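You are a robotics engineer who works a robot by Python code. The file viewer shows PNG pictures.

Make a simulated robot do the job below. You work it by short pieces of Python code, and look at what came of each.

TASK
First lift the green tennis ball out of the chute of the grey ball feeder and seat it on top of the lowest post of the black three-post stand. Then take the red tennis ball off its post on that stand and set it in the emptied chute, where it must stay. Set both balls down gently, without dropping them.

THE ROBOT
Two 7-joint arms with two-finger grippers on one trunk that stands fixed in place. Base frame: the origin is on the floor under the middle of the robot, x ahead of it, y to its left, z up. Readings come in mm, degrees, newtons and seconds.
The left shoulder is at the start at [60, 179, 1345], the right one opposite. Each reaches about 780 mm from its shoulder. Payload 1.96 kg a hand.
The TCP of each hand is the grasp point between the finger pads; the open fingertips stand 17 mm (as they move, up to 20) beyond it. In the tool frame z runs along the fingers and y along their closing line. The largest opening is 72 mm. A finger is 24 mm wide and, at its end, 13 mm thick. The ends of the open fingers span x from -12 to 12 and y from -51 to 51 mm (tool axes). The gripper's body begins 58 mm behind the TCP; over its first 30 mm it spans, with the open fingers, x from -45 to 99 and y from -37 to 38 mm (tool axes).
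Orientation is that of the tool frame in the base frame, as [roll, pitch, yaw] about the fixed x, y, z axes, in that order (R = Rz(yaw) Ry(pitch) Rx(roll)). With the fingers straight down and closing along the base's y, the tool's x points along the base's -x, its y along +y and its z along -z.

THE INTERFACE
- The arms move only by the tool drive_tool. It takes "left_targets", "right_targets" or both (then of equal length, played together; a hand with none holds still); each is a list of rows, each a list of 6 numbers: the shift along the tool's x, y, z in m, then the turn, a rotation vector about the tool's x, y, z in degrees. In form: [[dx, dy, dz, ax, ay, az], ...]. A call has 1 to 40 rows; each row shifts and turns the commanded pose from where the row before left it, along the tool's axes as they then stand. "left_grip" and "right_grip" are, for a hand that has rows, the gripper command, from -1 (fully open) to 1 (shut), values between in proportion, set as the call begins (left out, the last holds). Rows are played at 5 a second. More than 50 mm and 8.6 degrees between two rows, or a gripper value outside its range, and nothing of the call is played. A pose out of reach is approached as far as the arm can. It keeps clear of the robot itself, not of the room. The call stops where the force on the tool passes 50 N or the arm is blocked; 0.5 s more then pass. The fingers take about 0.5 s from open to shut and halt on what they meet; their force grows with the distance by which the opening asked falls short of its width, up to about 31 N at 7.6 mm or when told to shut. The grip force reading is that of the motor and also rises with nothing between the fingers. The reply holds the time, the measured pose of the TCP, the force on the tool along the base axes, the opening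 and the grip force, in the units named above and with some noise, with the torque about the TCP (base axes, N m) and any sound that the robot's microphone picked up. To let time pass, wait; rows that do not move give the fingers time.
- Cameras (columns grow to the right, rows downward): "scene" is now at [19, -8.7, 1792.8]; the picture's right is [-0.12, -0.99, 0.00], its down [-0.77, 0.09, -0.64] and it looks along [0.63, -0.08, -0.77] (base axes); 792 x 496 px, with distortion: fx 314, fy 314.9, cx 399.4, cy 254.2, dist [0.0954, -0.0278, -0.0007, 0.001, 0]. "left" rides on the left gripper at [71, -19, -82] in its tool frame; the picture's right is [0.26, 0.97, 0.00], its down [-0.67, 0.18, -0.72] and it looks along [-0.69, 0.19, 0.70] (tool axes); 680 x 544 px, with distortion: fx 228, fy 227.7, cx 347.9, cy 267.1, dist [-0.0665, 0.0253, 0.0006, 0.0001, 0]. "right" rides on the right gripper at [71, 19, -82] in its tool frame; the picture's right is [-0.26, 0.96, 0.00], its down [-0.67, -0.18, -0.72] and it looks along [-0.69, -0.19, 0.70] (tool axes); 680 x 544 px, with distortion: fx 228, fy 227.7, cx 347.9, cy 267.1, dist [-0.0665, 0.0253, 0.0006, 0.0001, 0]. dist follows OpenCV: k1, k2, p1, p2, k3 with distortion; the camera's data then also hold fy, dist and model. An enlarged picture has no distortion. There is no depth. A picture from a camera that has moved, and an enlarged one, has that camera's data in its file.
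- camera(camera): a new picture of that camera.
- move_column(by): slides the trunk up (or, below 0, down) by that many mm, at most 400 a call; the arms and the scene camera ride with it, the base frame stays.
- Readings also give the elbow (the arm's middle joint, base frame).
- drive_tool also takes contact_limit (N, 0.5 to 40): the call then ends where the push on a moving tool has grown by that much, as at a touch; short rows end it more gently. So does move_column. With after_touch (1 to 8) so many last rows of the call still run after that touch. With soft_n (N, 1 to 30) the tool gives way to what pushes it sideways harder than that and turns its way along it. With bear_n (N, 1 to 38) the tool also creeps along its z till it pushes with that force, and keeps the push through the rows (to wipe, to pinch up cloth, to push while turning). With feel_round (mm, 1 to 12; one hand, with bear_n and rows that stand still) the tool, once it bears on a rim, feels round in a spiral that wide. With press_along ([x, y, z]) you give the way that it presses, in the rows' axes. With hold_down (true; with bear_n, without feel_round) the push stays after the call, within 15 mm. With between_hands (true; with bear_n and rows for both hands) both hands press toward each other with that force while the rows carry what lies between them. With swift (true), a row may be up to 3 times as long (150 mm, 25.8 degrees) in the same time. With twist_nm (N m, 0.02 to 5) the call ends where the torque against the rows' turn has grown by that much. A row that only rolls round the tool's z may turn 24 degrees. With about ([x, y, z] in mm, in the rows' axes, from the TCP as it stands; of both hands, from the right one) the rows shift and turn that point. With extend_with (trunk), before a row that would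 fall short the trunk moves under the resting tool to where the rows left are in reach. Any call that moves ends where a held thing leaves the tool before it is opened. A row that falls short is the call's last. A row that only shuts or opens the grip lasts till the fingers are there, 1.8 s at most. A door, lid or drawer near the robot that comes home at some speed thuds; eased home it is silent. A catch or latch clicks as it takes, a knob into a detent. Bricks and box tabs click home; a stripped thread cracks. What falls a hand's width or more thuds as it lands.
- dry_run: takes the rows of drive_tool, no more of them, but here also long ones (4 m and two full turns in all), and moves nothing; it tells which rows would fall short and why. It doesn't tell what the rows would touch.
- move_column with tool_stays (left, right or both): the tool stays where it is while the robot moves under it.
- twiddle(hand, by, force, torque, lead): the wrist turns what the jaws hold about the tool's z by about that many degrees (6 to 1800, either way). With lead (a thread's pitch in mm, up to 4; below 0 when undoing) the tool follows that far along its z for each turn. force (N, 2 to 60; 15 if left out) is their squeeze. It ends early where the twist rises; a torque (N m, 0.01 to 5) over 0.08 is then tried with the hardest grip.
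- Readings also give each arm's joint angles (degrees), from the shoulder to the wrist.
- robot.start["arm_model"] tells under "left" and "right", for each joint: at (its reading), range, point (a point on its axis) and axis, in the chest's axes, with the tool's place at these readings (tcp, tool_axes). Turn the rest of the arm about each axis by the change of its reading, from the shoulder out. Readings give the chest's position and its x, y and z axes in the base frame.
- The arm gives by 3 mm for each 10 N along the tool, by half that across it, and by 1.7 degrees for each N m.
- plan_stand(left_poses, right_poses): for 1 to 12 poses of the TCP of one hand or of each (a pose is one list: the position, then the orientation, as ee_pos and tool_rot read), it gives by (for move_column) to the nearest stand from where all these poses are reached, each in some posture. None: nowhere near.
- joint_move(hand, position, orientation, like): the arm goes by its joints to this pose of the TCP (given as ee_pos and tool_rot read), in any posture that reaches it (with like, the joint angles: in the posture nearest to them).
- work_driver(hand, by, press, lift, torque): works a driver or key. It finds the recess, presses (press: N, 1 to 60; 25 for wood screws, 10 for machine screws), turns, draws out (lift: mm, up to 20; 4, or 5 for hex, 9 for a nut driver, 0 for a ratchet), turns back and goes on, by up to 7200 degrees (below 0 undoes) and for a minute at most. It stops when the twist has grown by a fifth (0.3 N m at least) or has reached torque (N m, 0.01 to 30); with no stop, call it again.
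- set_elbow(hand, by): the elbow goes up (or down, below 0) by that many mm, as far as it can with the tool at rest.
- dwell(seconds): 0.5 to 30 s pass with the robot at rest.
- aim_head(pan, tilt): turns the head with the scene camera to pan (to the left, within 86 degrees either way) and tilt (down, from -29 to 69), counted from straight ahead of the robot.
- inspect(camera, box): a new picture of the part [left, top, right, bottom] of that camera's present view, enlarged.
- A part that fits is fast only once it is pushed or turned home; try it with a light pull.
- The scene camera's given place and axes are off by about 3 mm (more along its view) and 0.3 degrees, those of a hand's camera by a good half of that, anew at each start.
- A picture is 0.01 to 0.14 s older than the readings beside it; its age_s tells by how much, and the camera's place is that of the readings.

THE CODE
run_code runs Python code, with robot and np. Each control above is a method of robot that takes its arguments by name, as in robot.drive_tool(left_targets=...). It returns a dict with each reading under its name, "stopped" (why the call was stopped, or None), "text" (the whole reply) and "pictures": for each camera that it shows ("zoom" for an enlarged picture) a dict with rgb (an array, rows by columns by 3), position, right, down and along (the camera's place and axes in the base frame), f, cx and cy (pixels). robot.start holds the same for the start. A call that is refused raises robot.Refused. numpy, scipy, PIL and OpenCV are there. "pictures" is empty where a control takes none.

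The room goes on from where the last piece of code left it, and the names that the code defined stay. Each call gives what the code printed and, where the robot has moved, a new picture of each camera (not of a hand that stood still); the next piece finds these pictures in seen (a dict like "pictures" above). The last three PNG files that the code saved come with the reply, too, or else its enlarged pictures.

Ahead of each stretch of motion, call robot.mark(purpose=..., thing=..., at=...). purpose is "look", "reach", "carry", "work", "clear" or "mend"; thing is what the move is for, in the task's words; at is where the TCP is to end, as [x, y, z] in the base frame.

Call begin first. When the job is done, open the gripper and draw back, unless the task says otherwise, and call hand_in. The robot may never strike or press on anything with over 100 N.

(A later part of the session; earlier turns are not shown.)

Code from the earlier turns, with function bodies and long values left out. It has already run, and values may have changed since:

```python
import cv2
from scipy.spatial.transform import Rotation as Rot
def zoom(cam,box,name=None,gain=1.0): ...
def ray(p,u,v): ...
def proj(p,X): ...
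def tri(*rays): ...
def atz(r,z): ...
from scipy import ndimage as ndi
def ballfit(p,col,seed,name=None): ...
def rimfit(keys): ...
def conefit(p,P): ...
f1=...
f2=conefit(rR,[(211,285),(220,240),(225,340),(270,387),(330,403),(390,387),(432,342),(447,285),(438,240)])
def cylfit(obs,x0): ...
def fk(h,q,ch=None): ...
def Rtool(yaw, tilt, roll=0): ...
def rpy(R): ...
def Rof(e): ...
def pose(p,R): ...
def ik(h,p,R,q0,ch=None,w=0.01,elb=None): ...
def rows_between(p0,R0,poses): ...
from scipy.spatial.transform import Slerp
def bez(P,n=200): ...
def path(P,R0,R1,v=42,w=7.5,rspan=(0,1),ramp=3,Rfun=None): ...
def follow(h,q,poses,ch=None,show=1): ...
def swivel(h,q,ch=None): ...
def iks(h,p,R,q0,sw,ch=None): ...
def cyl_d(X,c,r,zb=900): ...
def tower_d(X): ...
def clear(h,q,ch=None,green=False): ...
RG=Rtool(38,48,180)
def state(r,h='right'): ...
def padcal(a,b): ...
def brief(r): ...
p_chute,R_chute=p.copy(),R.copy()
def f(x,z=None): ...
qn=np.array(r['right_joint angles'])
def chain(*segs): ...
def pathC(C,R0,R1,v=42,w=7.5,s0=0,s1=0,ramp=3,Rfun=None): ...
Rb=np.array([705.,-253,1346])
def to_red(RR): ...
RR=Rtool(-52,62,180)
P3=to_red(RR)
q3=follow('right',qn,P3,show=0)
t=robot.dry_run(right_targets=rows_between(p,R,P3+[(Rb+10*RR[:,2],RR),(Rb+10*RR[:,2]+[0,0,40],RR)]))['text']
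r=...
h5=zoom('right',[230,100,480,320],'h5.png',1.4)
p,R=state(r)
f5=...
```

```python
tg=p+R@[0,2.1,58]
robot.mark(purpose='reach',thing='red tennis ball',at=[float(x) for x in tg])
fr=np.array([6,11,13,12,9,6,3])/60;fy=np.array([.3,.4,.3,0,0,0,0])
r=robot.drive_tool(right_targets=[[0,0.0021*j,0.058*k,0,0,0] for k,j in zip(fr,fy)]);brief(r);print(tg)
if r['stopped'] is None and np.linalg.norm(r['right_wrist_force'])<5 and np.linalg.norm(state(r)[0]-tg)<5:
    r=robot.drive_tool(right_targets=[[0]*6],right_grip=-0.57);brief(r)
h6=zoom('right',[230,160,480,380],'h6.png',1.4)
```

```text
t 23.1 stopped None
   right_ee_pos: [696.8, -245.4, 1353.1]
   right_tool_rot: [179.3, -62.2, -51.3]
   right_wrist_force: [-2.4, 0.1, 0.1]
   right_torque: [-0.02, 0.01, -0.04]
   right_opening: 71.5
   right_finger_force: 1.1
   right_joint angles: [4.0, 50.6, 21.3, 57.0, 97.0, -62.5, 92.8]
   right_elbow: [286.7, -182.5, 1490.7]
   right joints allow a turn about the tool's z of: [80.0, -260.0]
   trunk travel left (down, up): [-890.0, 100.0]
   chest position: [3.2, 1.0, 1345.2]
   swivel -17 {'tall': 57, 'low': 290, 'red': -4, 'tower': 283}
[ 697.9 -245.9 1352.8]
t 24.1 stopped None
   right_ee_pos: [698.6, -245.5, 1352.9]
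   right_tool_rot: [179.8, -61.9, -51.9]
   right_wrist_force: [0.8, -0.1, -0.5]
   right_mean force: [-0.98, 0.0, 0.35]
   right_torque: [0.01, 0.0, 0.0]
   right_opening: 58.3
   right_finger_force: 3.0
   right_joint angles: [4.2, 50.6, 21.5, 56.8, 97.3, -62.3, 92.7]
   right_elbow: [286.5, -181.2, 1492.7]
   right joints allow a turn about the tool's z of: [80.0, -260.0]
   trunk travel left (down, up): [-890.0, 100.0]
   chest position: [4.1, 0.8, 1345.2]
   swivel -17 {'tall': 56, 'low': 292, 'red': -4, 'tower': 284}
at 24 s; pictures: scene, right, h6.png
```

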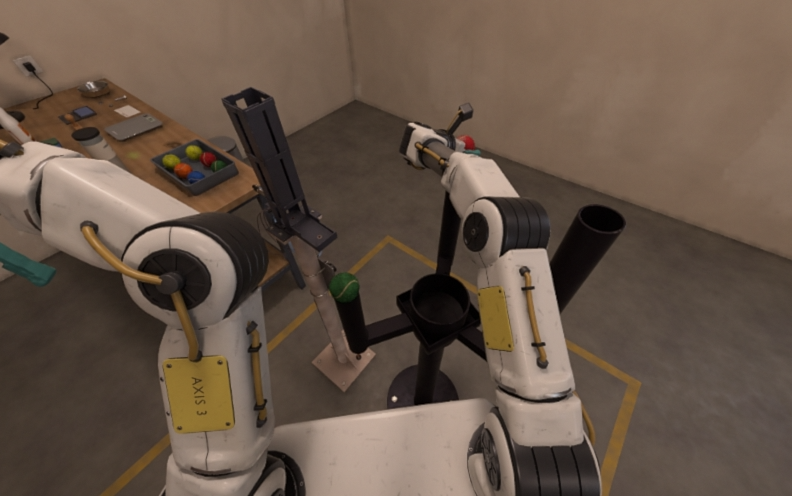

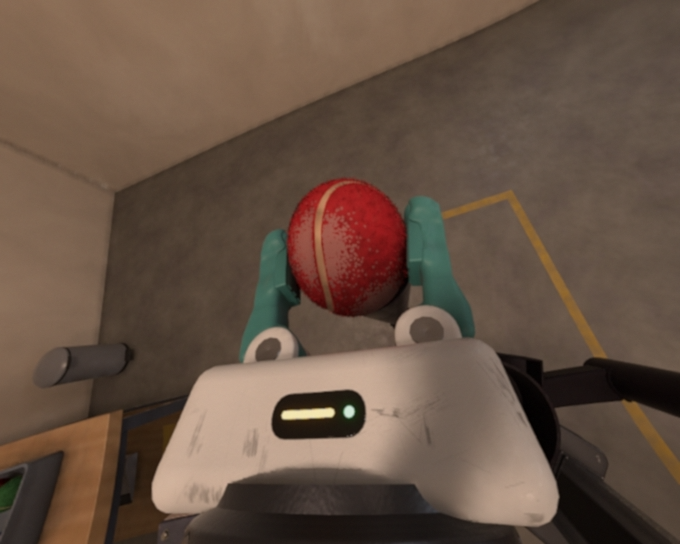

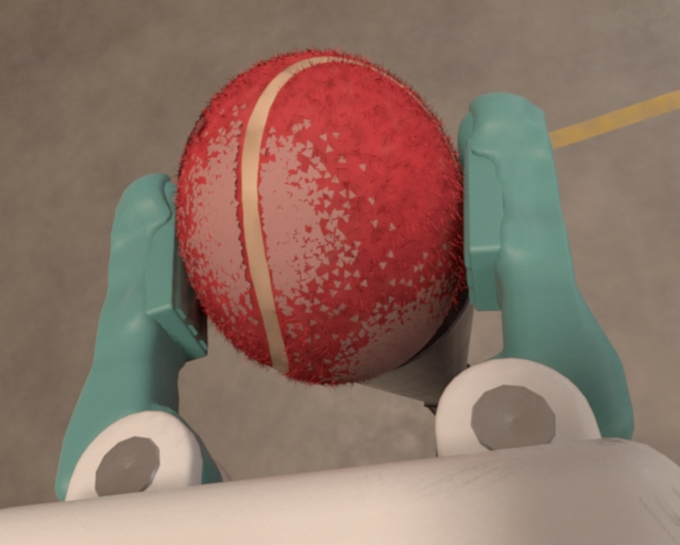

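```python
p,R=state(r);qn=np.array(r['right_joint angles'])
goal=np.array([672.3,148.0,1145.3])+np.array([1.0,1.0,0])   # where the green ball was taken, 1.5 mm off the end wall
hov=goal+[0,0,34]
a=p+[0,0,16]
C=chain([p,a],[a,a+[0,0,65],a+[-35,110,50],hov+[-35,-70,115],hov+[-3,-3,55],hov])
P4=pathC(C,R,RG,v=34,s0=35,s1=25)
q4=follow('right',qn,P4+[(goal,RG)],show=0)
for (x,_),q in zip(P4+[(goal,RG)],q4): print(x,q,round(swivel('right',q)),clear('right',q,green=True))
print(robot.dry_run(right_targets=rows_between(p,R,P4+[(goal-[0,0,6],RG)]))['text'])
```

```text
[ 698.6 -245.5 1361.2] [  3.8  51.5  21.7  54.4  97.7 -63.   91.1] -17 {'tall': 57, 'low': 266, 'red': -3, 'tower': 282}
[ 698.3 -244.5 1377.8] [  3.7  50.9  22.3  52.6  98.7 -64.1  88.5] -18 {'tall': 59, 'low': 276, 'red': -2, 'tower': 282}
[ 694.3 -229.7 1396.2] [  3.1  48.6  23.5  53.2  99.5 -65.   86.4] -18 {'tall': 64, 'low': 282, 'red': 6, 'tower': 275}
[ 686.9 -197.9 1400.8] [  2.2  45.1  25.   58.5  99.6 -63.7  86.5] -18 {'tall': 73, 'low': 273, 'red': 16, 'tower': 266}
[ 680.6 -165.7 1395.9] [  1.7  42.3  26.5  64.2  99.2 -61.   86.9] -18 {'tall': 81, 'low': 257, 'red': 29, 'tower': 259}
[ 675.3 -134.2 1386.9] [  1.4  40.2  28.1  69.3  98.6 -57.1  86.6] -18 {'tall': 87, 'low': 240, 'red': 50, 'tower': 252}
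[ 670.9 -103.8 1375.7] [  1.4  38.9  29.7  73.5  97.9 -52.5  85.5] -19 {'tall': 90, 'low': 223, 'red': 74, 'tower': 231}
[ 667.4  -75.7 1363.6] [  1.6  38.4  31.3  76.5  97.3 -47.7  83.7] -19 {'tall': 91, 'low': 207, 'red': 98, 'tower': 210}
[ 664.7  -49.  1350.9] [  1.9  38.7  32.9  78.6  96.7 -42.9  81.2] -20 {'tall': 91, 'low': 191, 'red': 121, 'tower': 186}
[ 662.6  -23.1 1337.4] [  2.2  39.8  34.5  79.6  96.4 -38.2  77.7] -22 {'tall': 89, 'low': 174, 'red': 145, 'tower': 165}
[ 661.1    2.6 1323. ] [  2.5  41.7  36.3  79.6  96.7 -33.7  73.1] -24 {'tall': 85, 'low': 158, 'red': 170, 'tower': 147}
[ 660.3   28.6 1307.2] [  2.8  44.7  38.4  78.4  97.7 -29.9  66.7] -26 {'tall': 80, 'low': 144, 'red': 196, 'tower': 131}
[ 660.2   55.3 1289.5] [  3.   49.1  41.4  75.9  99.7 -26.9  58.2] -30 {'tall': 74, 'low': 132, 'red': 220, 'tower': 115}
[ 661.2   82.  1269.7] [  2.9  55.   45.2  71.8 102.5 -25.4  47.6] -36 {'tall': 68, 'low': 122, 'red': 242, 'tower': 98}
[ 663.4  107.2 1248.2] [  2.1  62.1  49.5  66.1 105.5 -25.4  36. ] -42 {'tall': 65, 'low': 117, 'red': 245, 'tower': 82}
[ 667.   129.7 1224. ] [  0.2  69.7  53.8  58.9 108.4 -26.3  24.4] -49 {'tall': 69, 'low': 110, 'red': 243, 'tower': 66}
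[ 670.5  142.8 1203.1] [ -1.8  75.5  56.7  52.8 110.3 -27.   16.2] -54 {'tall': 75, 'low': 99, 'red': 241, 'tower': 55}
[ 672.6  148.  1187.5] [ -3.5  78.1  56.5  49.8 110.1 -26.4  15.3] -55 {'tall': 82, 'low': 87, 'red': 243, 'tower': 50}
[ 673.3  149.  1179.3] [ -4.   79.3  56.2  48.8 109.9 -25.9  15. ] -55 {'tall': 84, 'low': 81, 'red': 244, 'tower': 49}
[ 673.3  149.  1145.3] [ -5.3  83.2  54.8  46.4 108.9 -23.2  14.9] -55 {'tall': 89, 'low': 59, 'red': 245, 'tower': 49}
every row is in reach
at 24 s; pictures: scene
```

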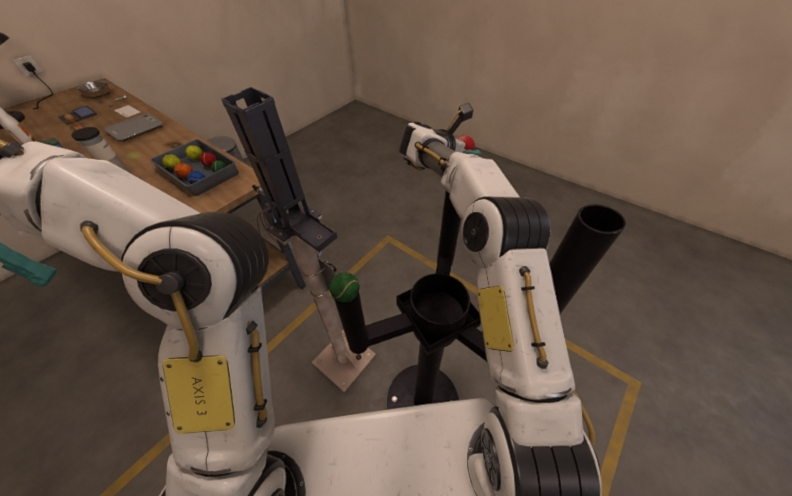

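```python
robot.mark(purpose='carry',thing='red tennis ball',at=[float(x) for x in goal])
r=robot.drive_tool(right_targets=rows_between(p,R,P4));brief(r);print(hov)
h7=zoom('right',[215,20,475,340],'h7.png',1.6)
l7=zoom('left',[150,205,250,295],'l7.png',1.6)
```

```text
t 28.4 stopped None
   right_ee_pos: [672.8, 148.6, 1177.5]
   right_tool_rot: [179.6, -48.2, 38.5]
   right_wrist_force: [-0.3, -0.2, -0.6]
   right_torque: [0.02, 0.0, 0.06]
   right_opening: 58.3
   right_finger_force: 3.5
   right_joint angles: [-3.1, 77.7, 55.1, 51.6, 109.0, -24.9, 17.1]
   right_elbow: [322.6, -136.4, 1380.6]
   right joints allow a turn about the tool's z of: [180.0, -190.0]
   trunk travel left (down, up): [-890.0, 100.0]
   chest position: [2.6, 2.0, 1344.6]
   swivel -53 {'tall': 82, 'low': 111, 'red': 243, 'tower': 52}
[ 673.3  149.  1179.3]
at 28 s; pictures: scene, right, h7.png, l7.png
```

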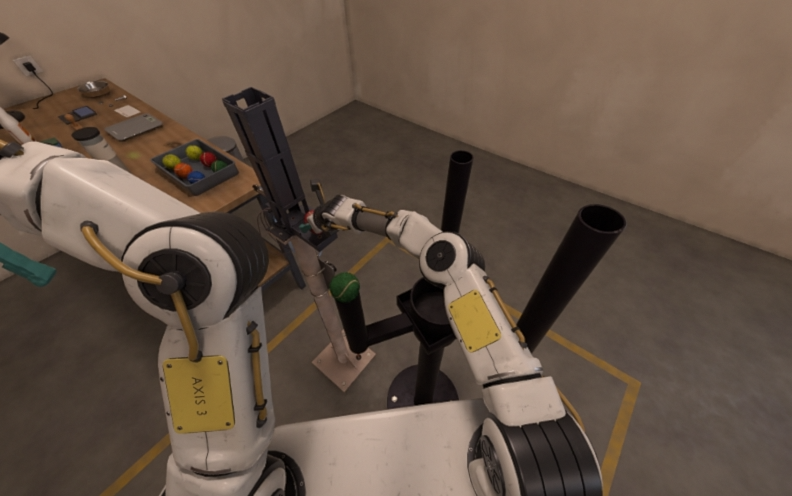

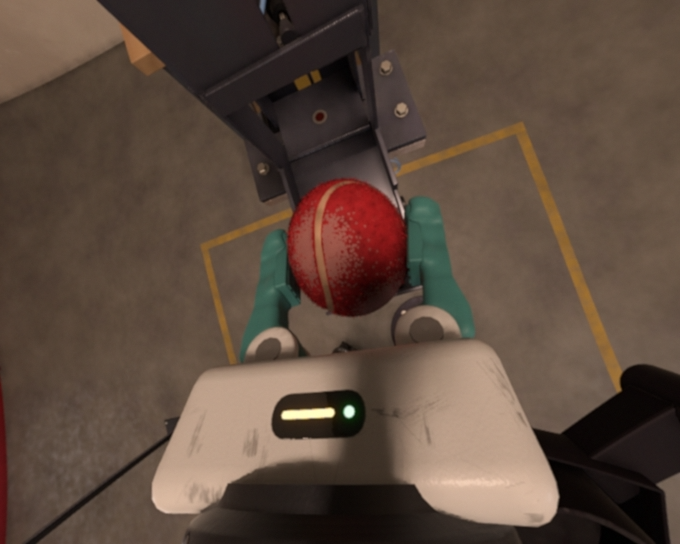

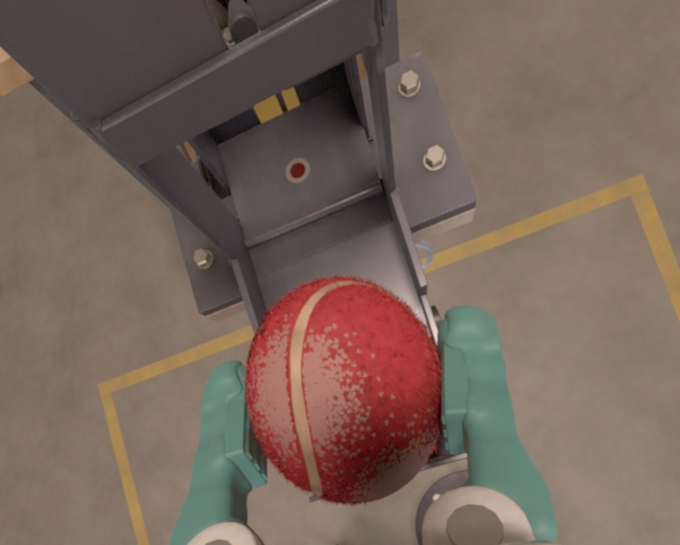

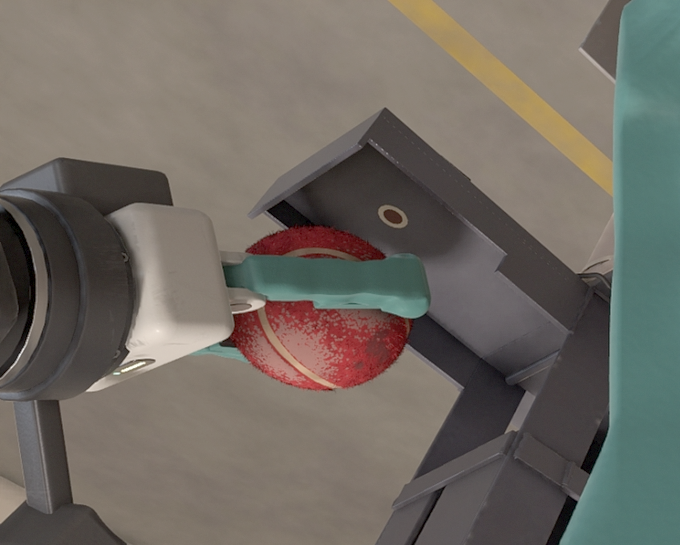

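```python
p,R=state(r)
dv=np.array([0.0,0.0,-37.0])
steps=np.array([4,5,5,5,4.5,3.5,2.5,2,1.5,1,1,1,1]);fr=np.cumsum(steps)/steps.sum()
robot.mark(purpose='carry',thing='red tennis ball',at=[float(x) for x in goal])
r=robot.drive_tool(right_targets=rows_between(p,R,[(p+dv*k,R) for k in fr]),contact_limit=1.5);brief(r);print(p_chute)
h8=zoom('right',[230,140,480,360],'h8.png',1.3)
l8=zoom('left',[160,210,245,280],'l8.png',1.5)
```

```text
t 31.0 stopped stopped in row 10 (right hand): the force on the tool changed by as much as was asked; the commanded pose now lies on the row's line, as far along as the tool got
   right_ee_pos: [672.7, 148.1, 1145.5]
   right_tool_rot: [179.6, -48.2, 38.5]
   right_wrist_force: [-0.8, 0.6, 0.3]
   right_torque: [-0.04, 0.04, 0.0]
   right_opening: 58.3
   right_finger_force: 3.4
   right_joint angles: [-4.3, 81.3, 53.5, 49.7, 107.4, -22.1, 18.0]
   right_elbow: [326.2, -131.2, 1361.5]
   right joints allow a turn about the tool's z of: [180.0, -190.0]
   trunk travel left (down, up): [-890.0, 100.0]
   chest position: [2.3, 2.0, 1344.6]
   stopped in row 10 (right hand): the force on the tool changed by as much as was asked; the commanded pose now lies on the row's line, as far along as the tool got
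   swivel -53 {'tall': 86, 'low': 86, 'red': 245, 'tower': 52}
[ 672.2  147.5 1145.3]
at 31 s; pictures: scene, right, h8.png, l8.png
```

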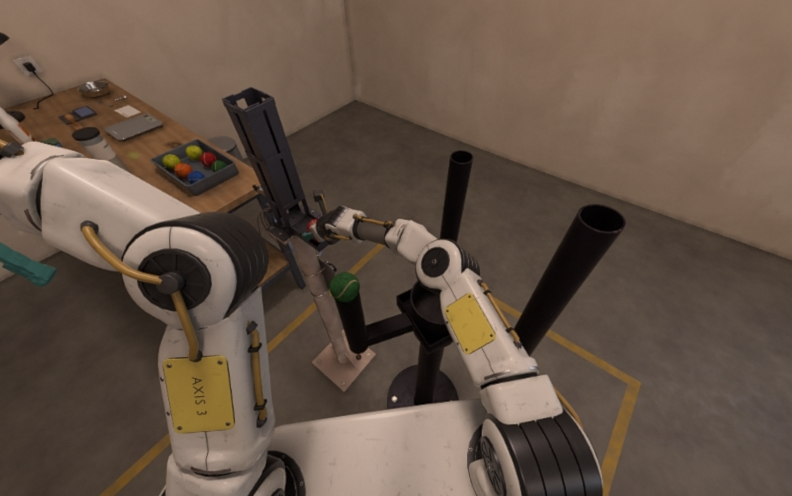

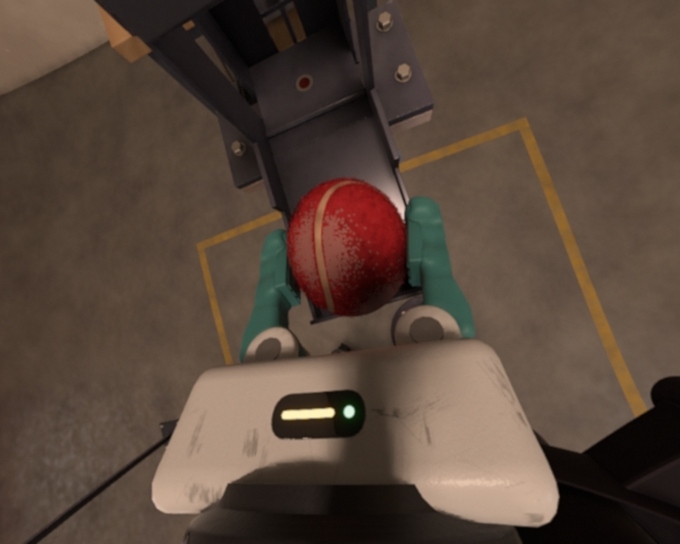

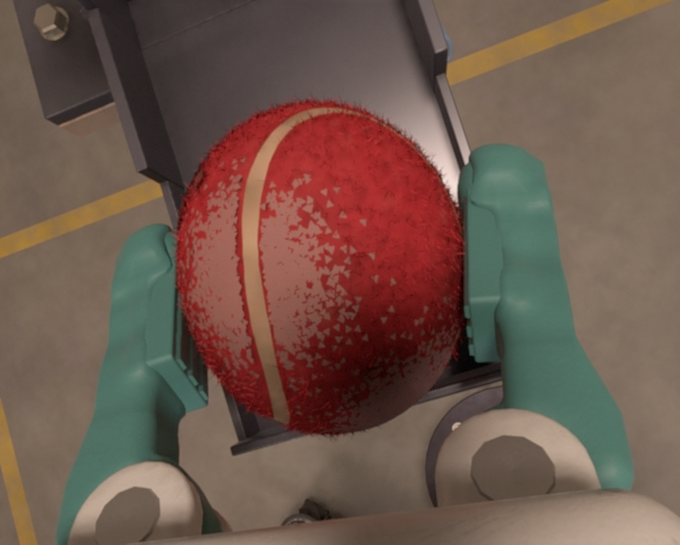

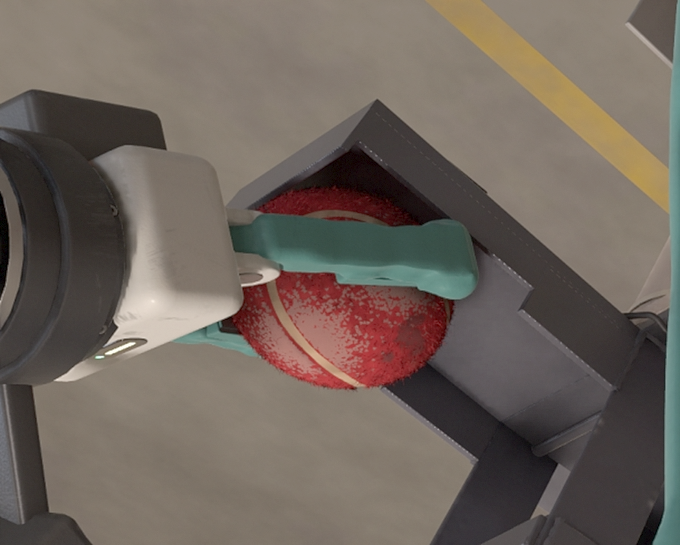

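```python
p,R=state(r);qn=np.array(r['right_joint angles'])
a=p-40*R[:,2];end=p-120*R[:,2]+[0,0,55]
P5=pathC(chain([p,a],[a,a-50*R[:,2],end]),R,R,v=30)
q5=follow('right',qn,P5,show=0)
cl=[clear('right',q,green=True) for q in q5]
for q,c in zip(q5,cl): print(q,c)
assert min(min(c.values()) for c in cl)>35
t=robot.dry_run(right_targets=rows_between(p,R,P5))['text'];print(t);assert 'every row' in t
robot.mark(purpose='clear',thing='red tennis ball',at=[float(x) for x in end])
r=robot.drive_tool(right_targets=[[0]*6],right_grip=-1);brief(r)
if r['stopped'] is None and r['right_opening']>70:
    r=robot.drive_tool(right_targets=rows_between(p,R,P5));brief(r)
e1=zoom('scene',[270,195,400,320],'e1.png',1.6)
e2=zoom('left',[40,90,260,290],'e2.png',1.6)
```

```text
[ -3.7  80.7  53.2  50.9 107.2 -21.8  18.5] {'tall': 82, 'low': 62, 'red': 243, 'tower': 56}
[ -1.6  76.6  51.   57.1 105.7 -20.3  23.6] {'tall': 75, 'low': 66, 'red': 241, 'tower': 66}
[  0.8  70.9  48.7  65.1 103.7 -18.4  29.8] {'tall': 66, 'low': 68, 'red': 243, 'tower': 81}
[  3.6  64.4  47.5  73.2 102.5 -17.   34.9] {'tall': 59, 'low': 70, 'red': 246, 'tower': 100}
[  6.6  59.3  48.7  78.9 103.3 -17.3  36.3] {'tall': 53, 'low': 68, 'red': 249, 'tower': 114}
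[  9.9  55.4  51.6  82.9 105.4 -18.6  35.2] {'tall': 46, 'low': 72, 'red': 251, 'tower': 126}
[ 12.4  53.1  54.3  84.9 107.5 -20.2  33.4] {'tall': 39, 'low': 81, 'red': 254, 'tower': 134}
[ 14.1  51.8  56.4  85.9 109.1 -21.5  32. ] {'tall': 36, 'low': 88, 'red': 256, 'tower': 138}
[ 14.9  51.2  57.4  86.3 109.9 -22.2  31.2] {'tall': 34, 'low': 91, 'red': 256, 'tower': 140}
Traceback (most recent call last):
  File "code30", line 8, in <module>
    assert min(min(c.values()) for c in cl)>35
           ^^^^^^^^^^^^^^^^^^^^^^^^^^^^^^^^^^^
AssertionError
at 31 s; pictures: none, as the robot has not moved
```

```python
a=p-35*R[:,2];end=p-90*R[:,2]+[-10,15,60]
P5=pathC(chain([p,a],[a,a-45*R[:,2],end]),R,R,v=30)
q5=follow('right',qn,P5,show=0)
cl=[clear('right',q,green=True) for q in q5]
for q,c in zip(q5,cl): print(q,c)
assert min(min(c.values()) for c in cl)>45
t=robot.dry_run(right_targets=rows_between(p,R,P5))['text'];print(t);assert 'every row' in t
robot.mark(purpose='clear',thing='red tennis ball',at=[float(x) for x in end])
r=robot.drive_tool(right_targets=[[0]*6],right_grip=-1);brief(r)
if r['stopped'] is None and r['right_opening']>70:
    r=robot.drive_tool(right_targets=rows_between(p,R,P5));brief(r)
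e1=zoom('scene',[270,195,400,320],'e1.png',1.6)
e2=zoom('left',[40,90,260,290],'e2.png',1.6)
```

```text
[ -3.6  80.6  53.2  51.  107.2 -21.8  18.7] {'tall': 82, 'low': 62, 'red': 243, 'tower': 56}
[ -1.5  76.4  50.9  57.5 105.6 -20.2  23.9] {'tall': 74, 'low': 67, 'red': 241, 'tower': 67}
[  1.   70.5  48.5  65.7 103.6 -18.3  30.2] {'tall': 66, 'low': 68, 'red': 243, 'tower': 82}
[  3.5  64.1  47.9  73.2 102.9 -17.6  34.8] {'tall': 59, 'low': 72, 'red': 248, 'tower': 99}
[  5.6  59.4  49.6  77.7 104.1 -18.9  35.7] {'tall': 56, 'low': 73, 'red': 254, 'tower': 109}
[  7.   56.8  51.7  79.5 105.7 -20.6  35. ] {'tall': 54, 'low': 79, 'red': 260, 'tower': 114}
[  7.7  55.4  53.3  80.2 107.  -22.   34.1] {'tall': 54, 'low': 86, 'red': 265, 'tower': 116}
[  8.   54.8  54.1  80.4 107.7 -22.8  33.6] {'tall': 53, 'low': 90, 'red': 267, 'tower': 117}
every row is in reach
t 31.8 stopped None
   right_ee_pos: [672.6, 150.3, 1145.7]
   right_tool_rot: [179.6, -48.0, 38.4]
   right_wrist_force: [0.2, -0.1, -1.1]
   right_mean force: [-0.14, -0.23, 0.11]
   right_torque: [0.03, 0.0, 0.02]
   right_opening: 71.4
   right_finger_force: 0.1
   right_joint angles: [-4.5, 81.5, 53.7, 49.3, 107.6, -22.4, 17.7]
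   right_elbow: [325.9, -129.7, 1364.6]
   right joints allow a turn about the tool's z of: [180.0, -190.0]
   trunk travel left (down, up): [-890.0, 100.0]
   chest position: [2.6, 2.1, 1344.6]
   swivel -54 {'tall': 87, 'low': 86, 'red': 245, 'tower': 51}
t 33.8 stopped None
   right_ee_pos: [611.1, 121.2, 1263.6]
   right_tool_rot: [179.6, -48.0, 38.3]
   right_wrist_force: [0.5, -0.1, 1.0]
   right_torque: [0.02, 0.0, 0.0]
   right_opening: 71.4
   right_finger_force: 0.1
   right_joint angles: [8.8, 54.4, 54.9, 81.1, 107.3, -23.3, 34.0]
   right_elbow: [293.4, -185.6, 1486.7]
   right joints allow a turn about the tool's z of: [170.0, -210.0]
   trunk travel left (down, up): [-890.0, 100.0]
   chest position: [2.1, 1.9, 1344.6]
   swivel -42 {'tall': 53, 'low': 116, 'red': 268, 'tower': 119}
at 34 s; pictures: scene, right, e1.png, e2.png
```

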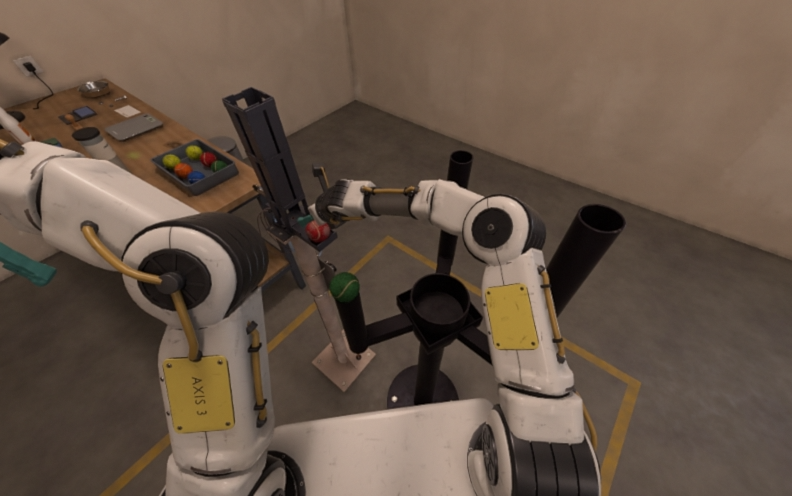

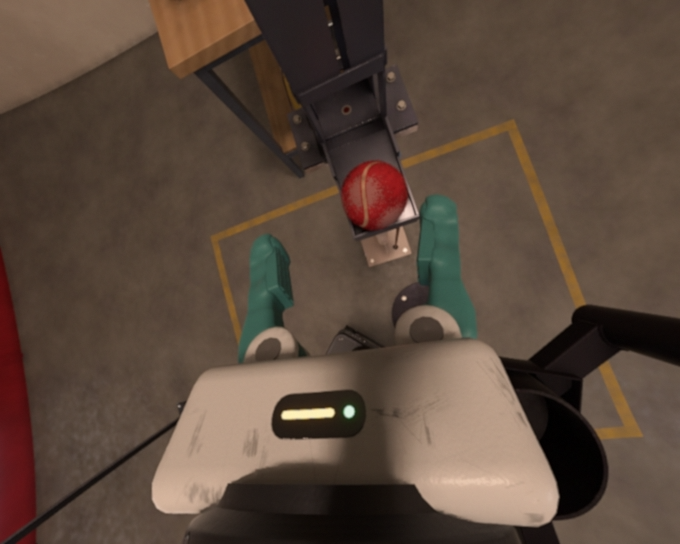

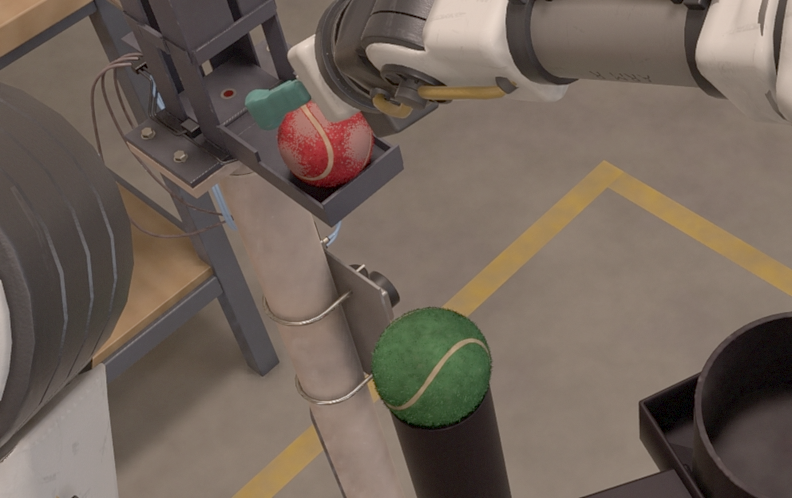

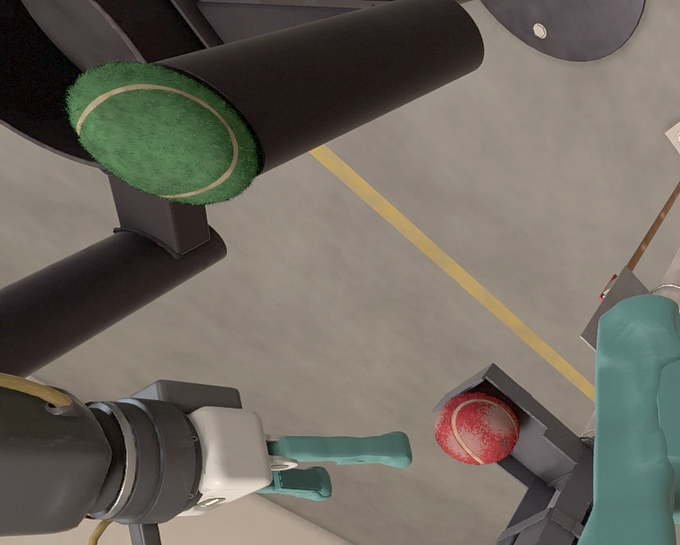

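```python
import time;time.sleep(1.0)
e3=zoom('left',[40,90,260,290],'e3.png',1.6)
def cen(z):
    im=cv2.GaussianBlur(z['rgb'].astype(float),(0,0),1.5);R_,G_,B_=im[...,0],im[...,1],im[...,2]
    return np.array(ndi.center_of_mass((R_>2*G_)&(R_>50))),np.array(ndi.center_of_mass((G_>1.5*R_)&(G_>1.5*B_)&(G_>25)))
print(cen(e2),cen(e3))
```

```text
(array([429.4, 475.6]), array([133.1, 157.8])) (array([429.9, 474.9]), array([133.4, 155.6]))
at 34 s; pictures: e3.png
```

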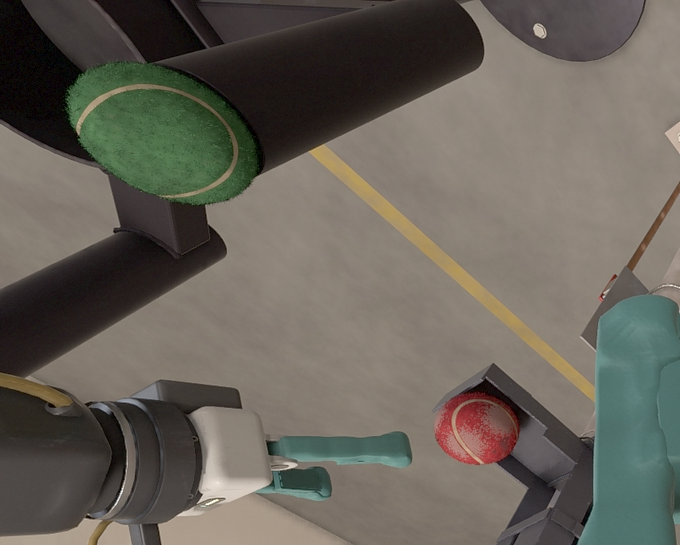

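Request:
hand_in()

```text
Handed in.
```

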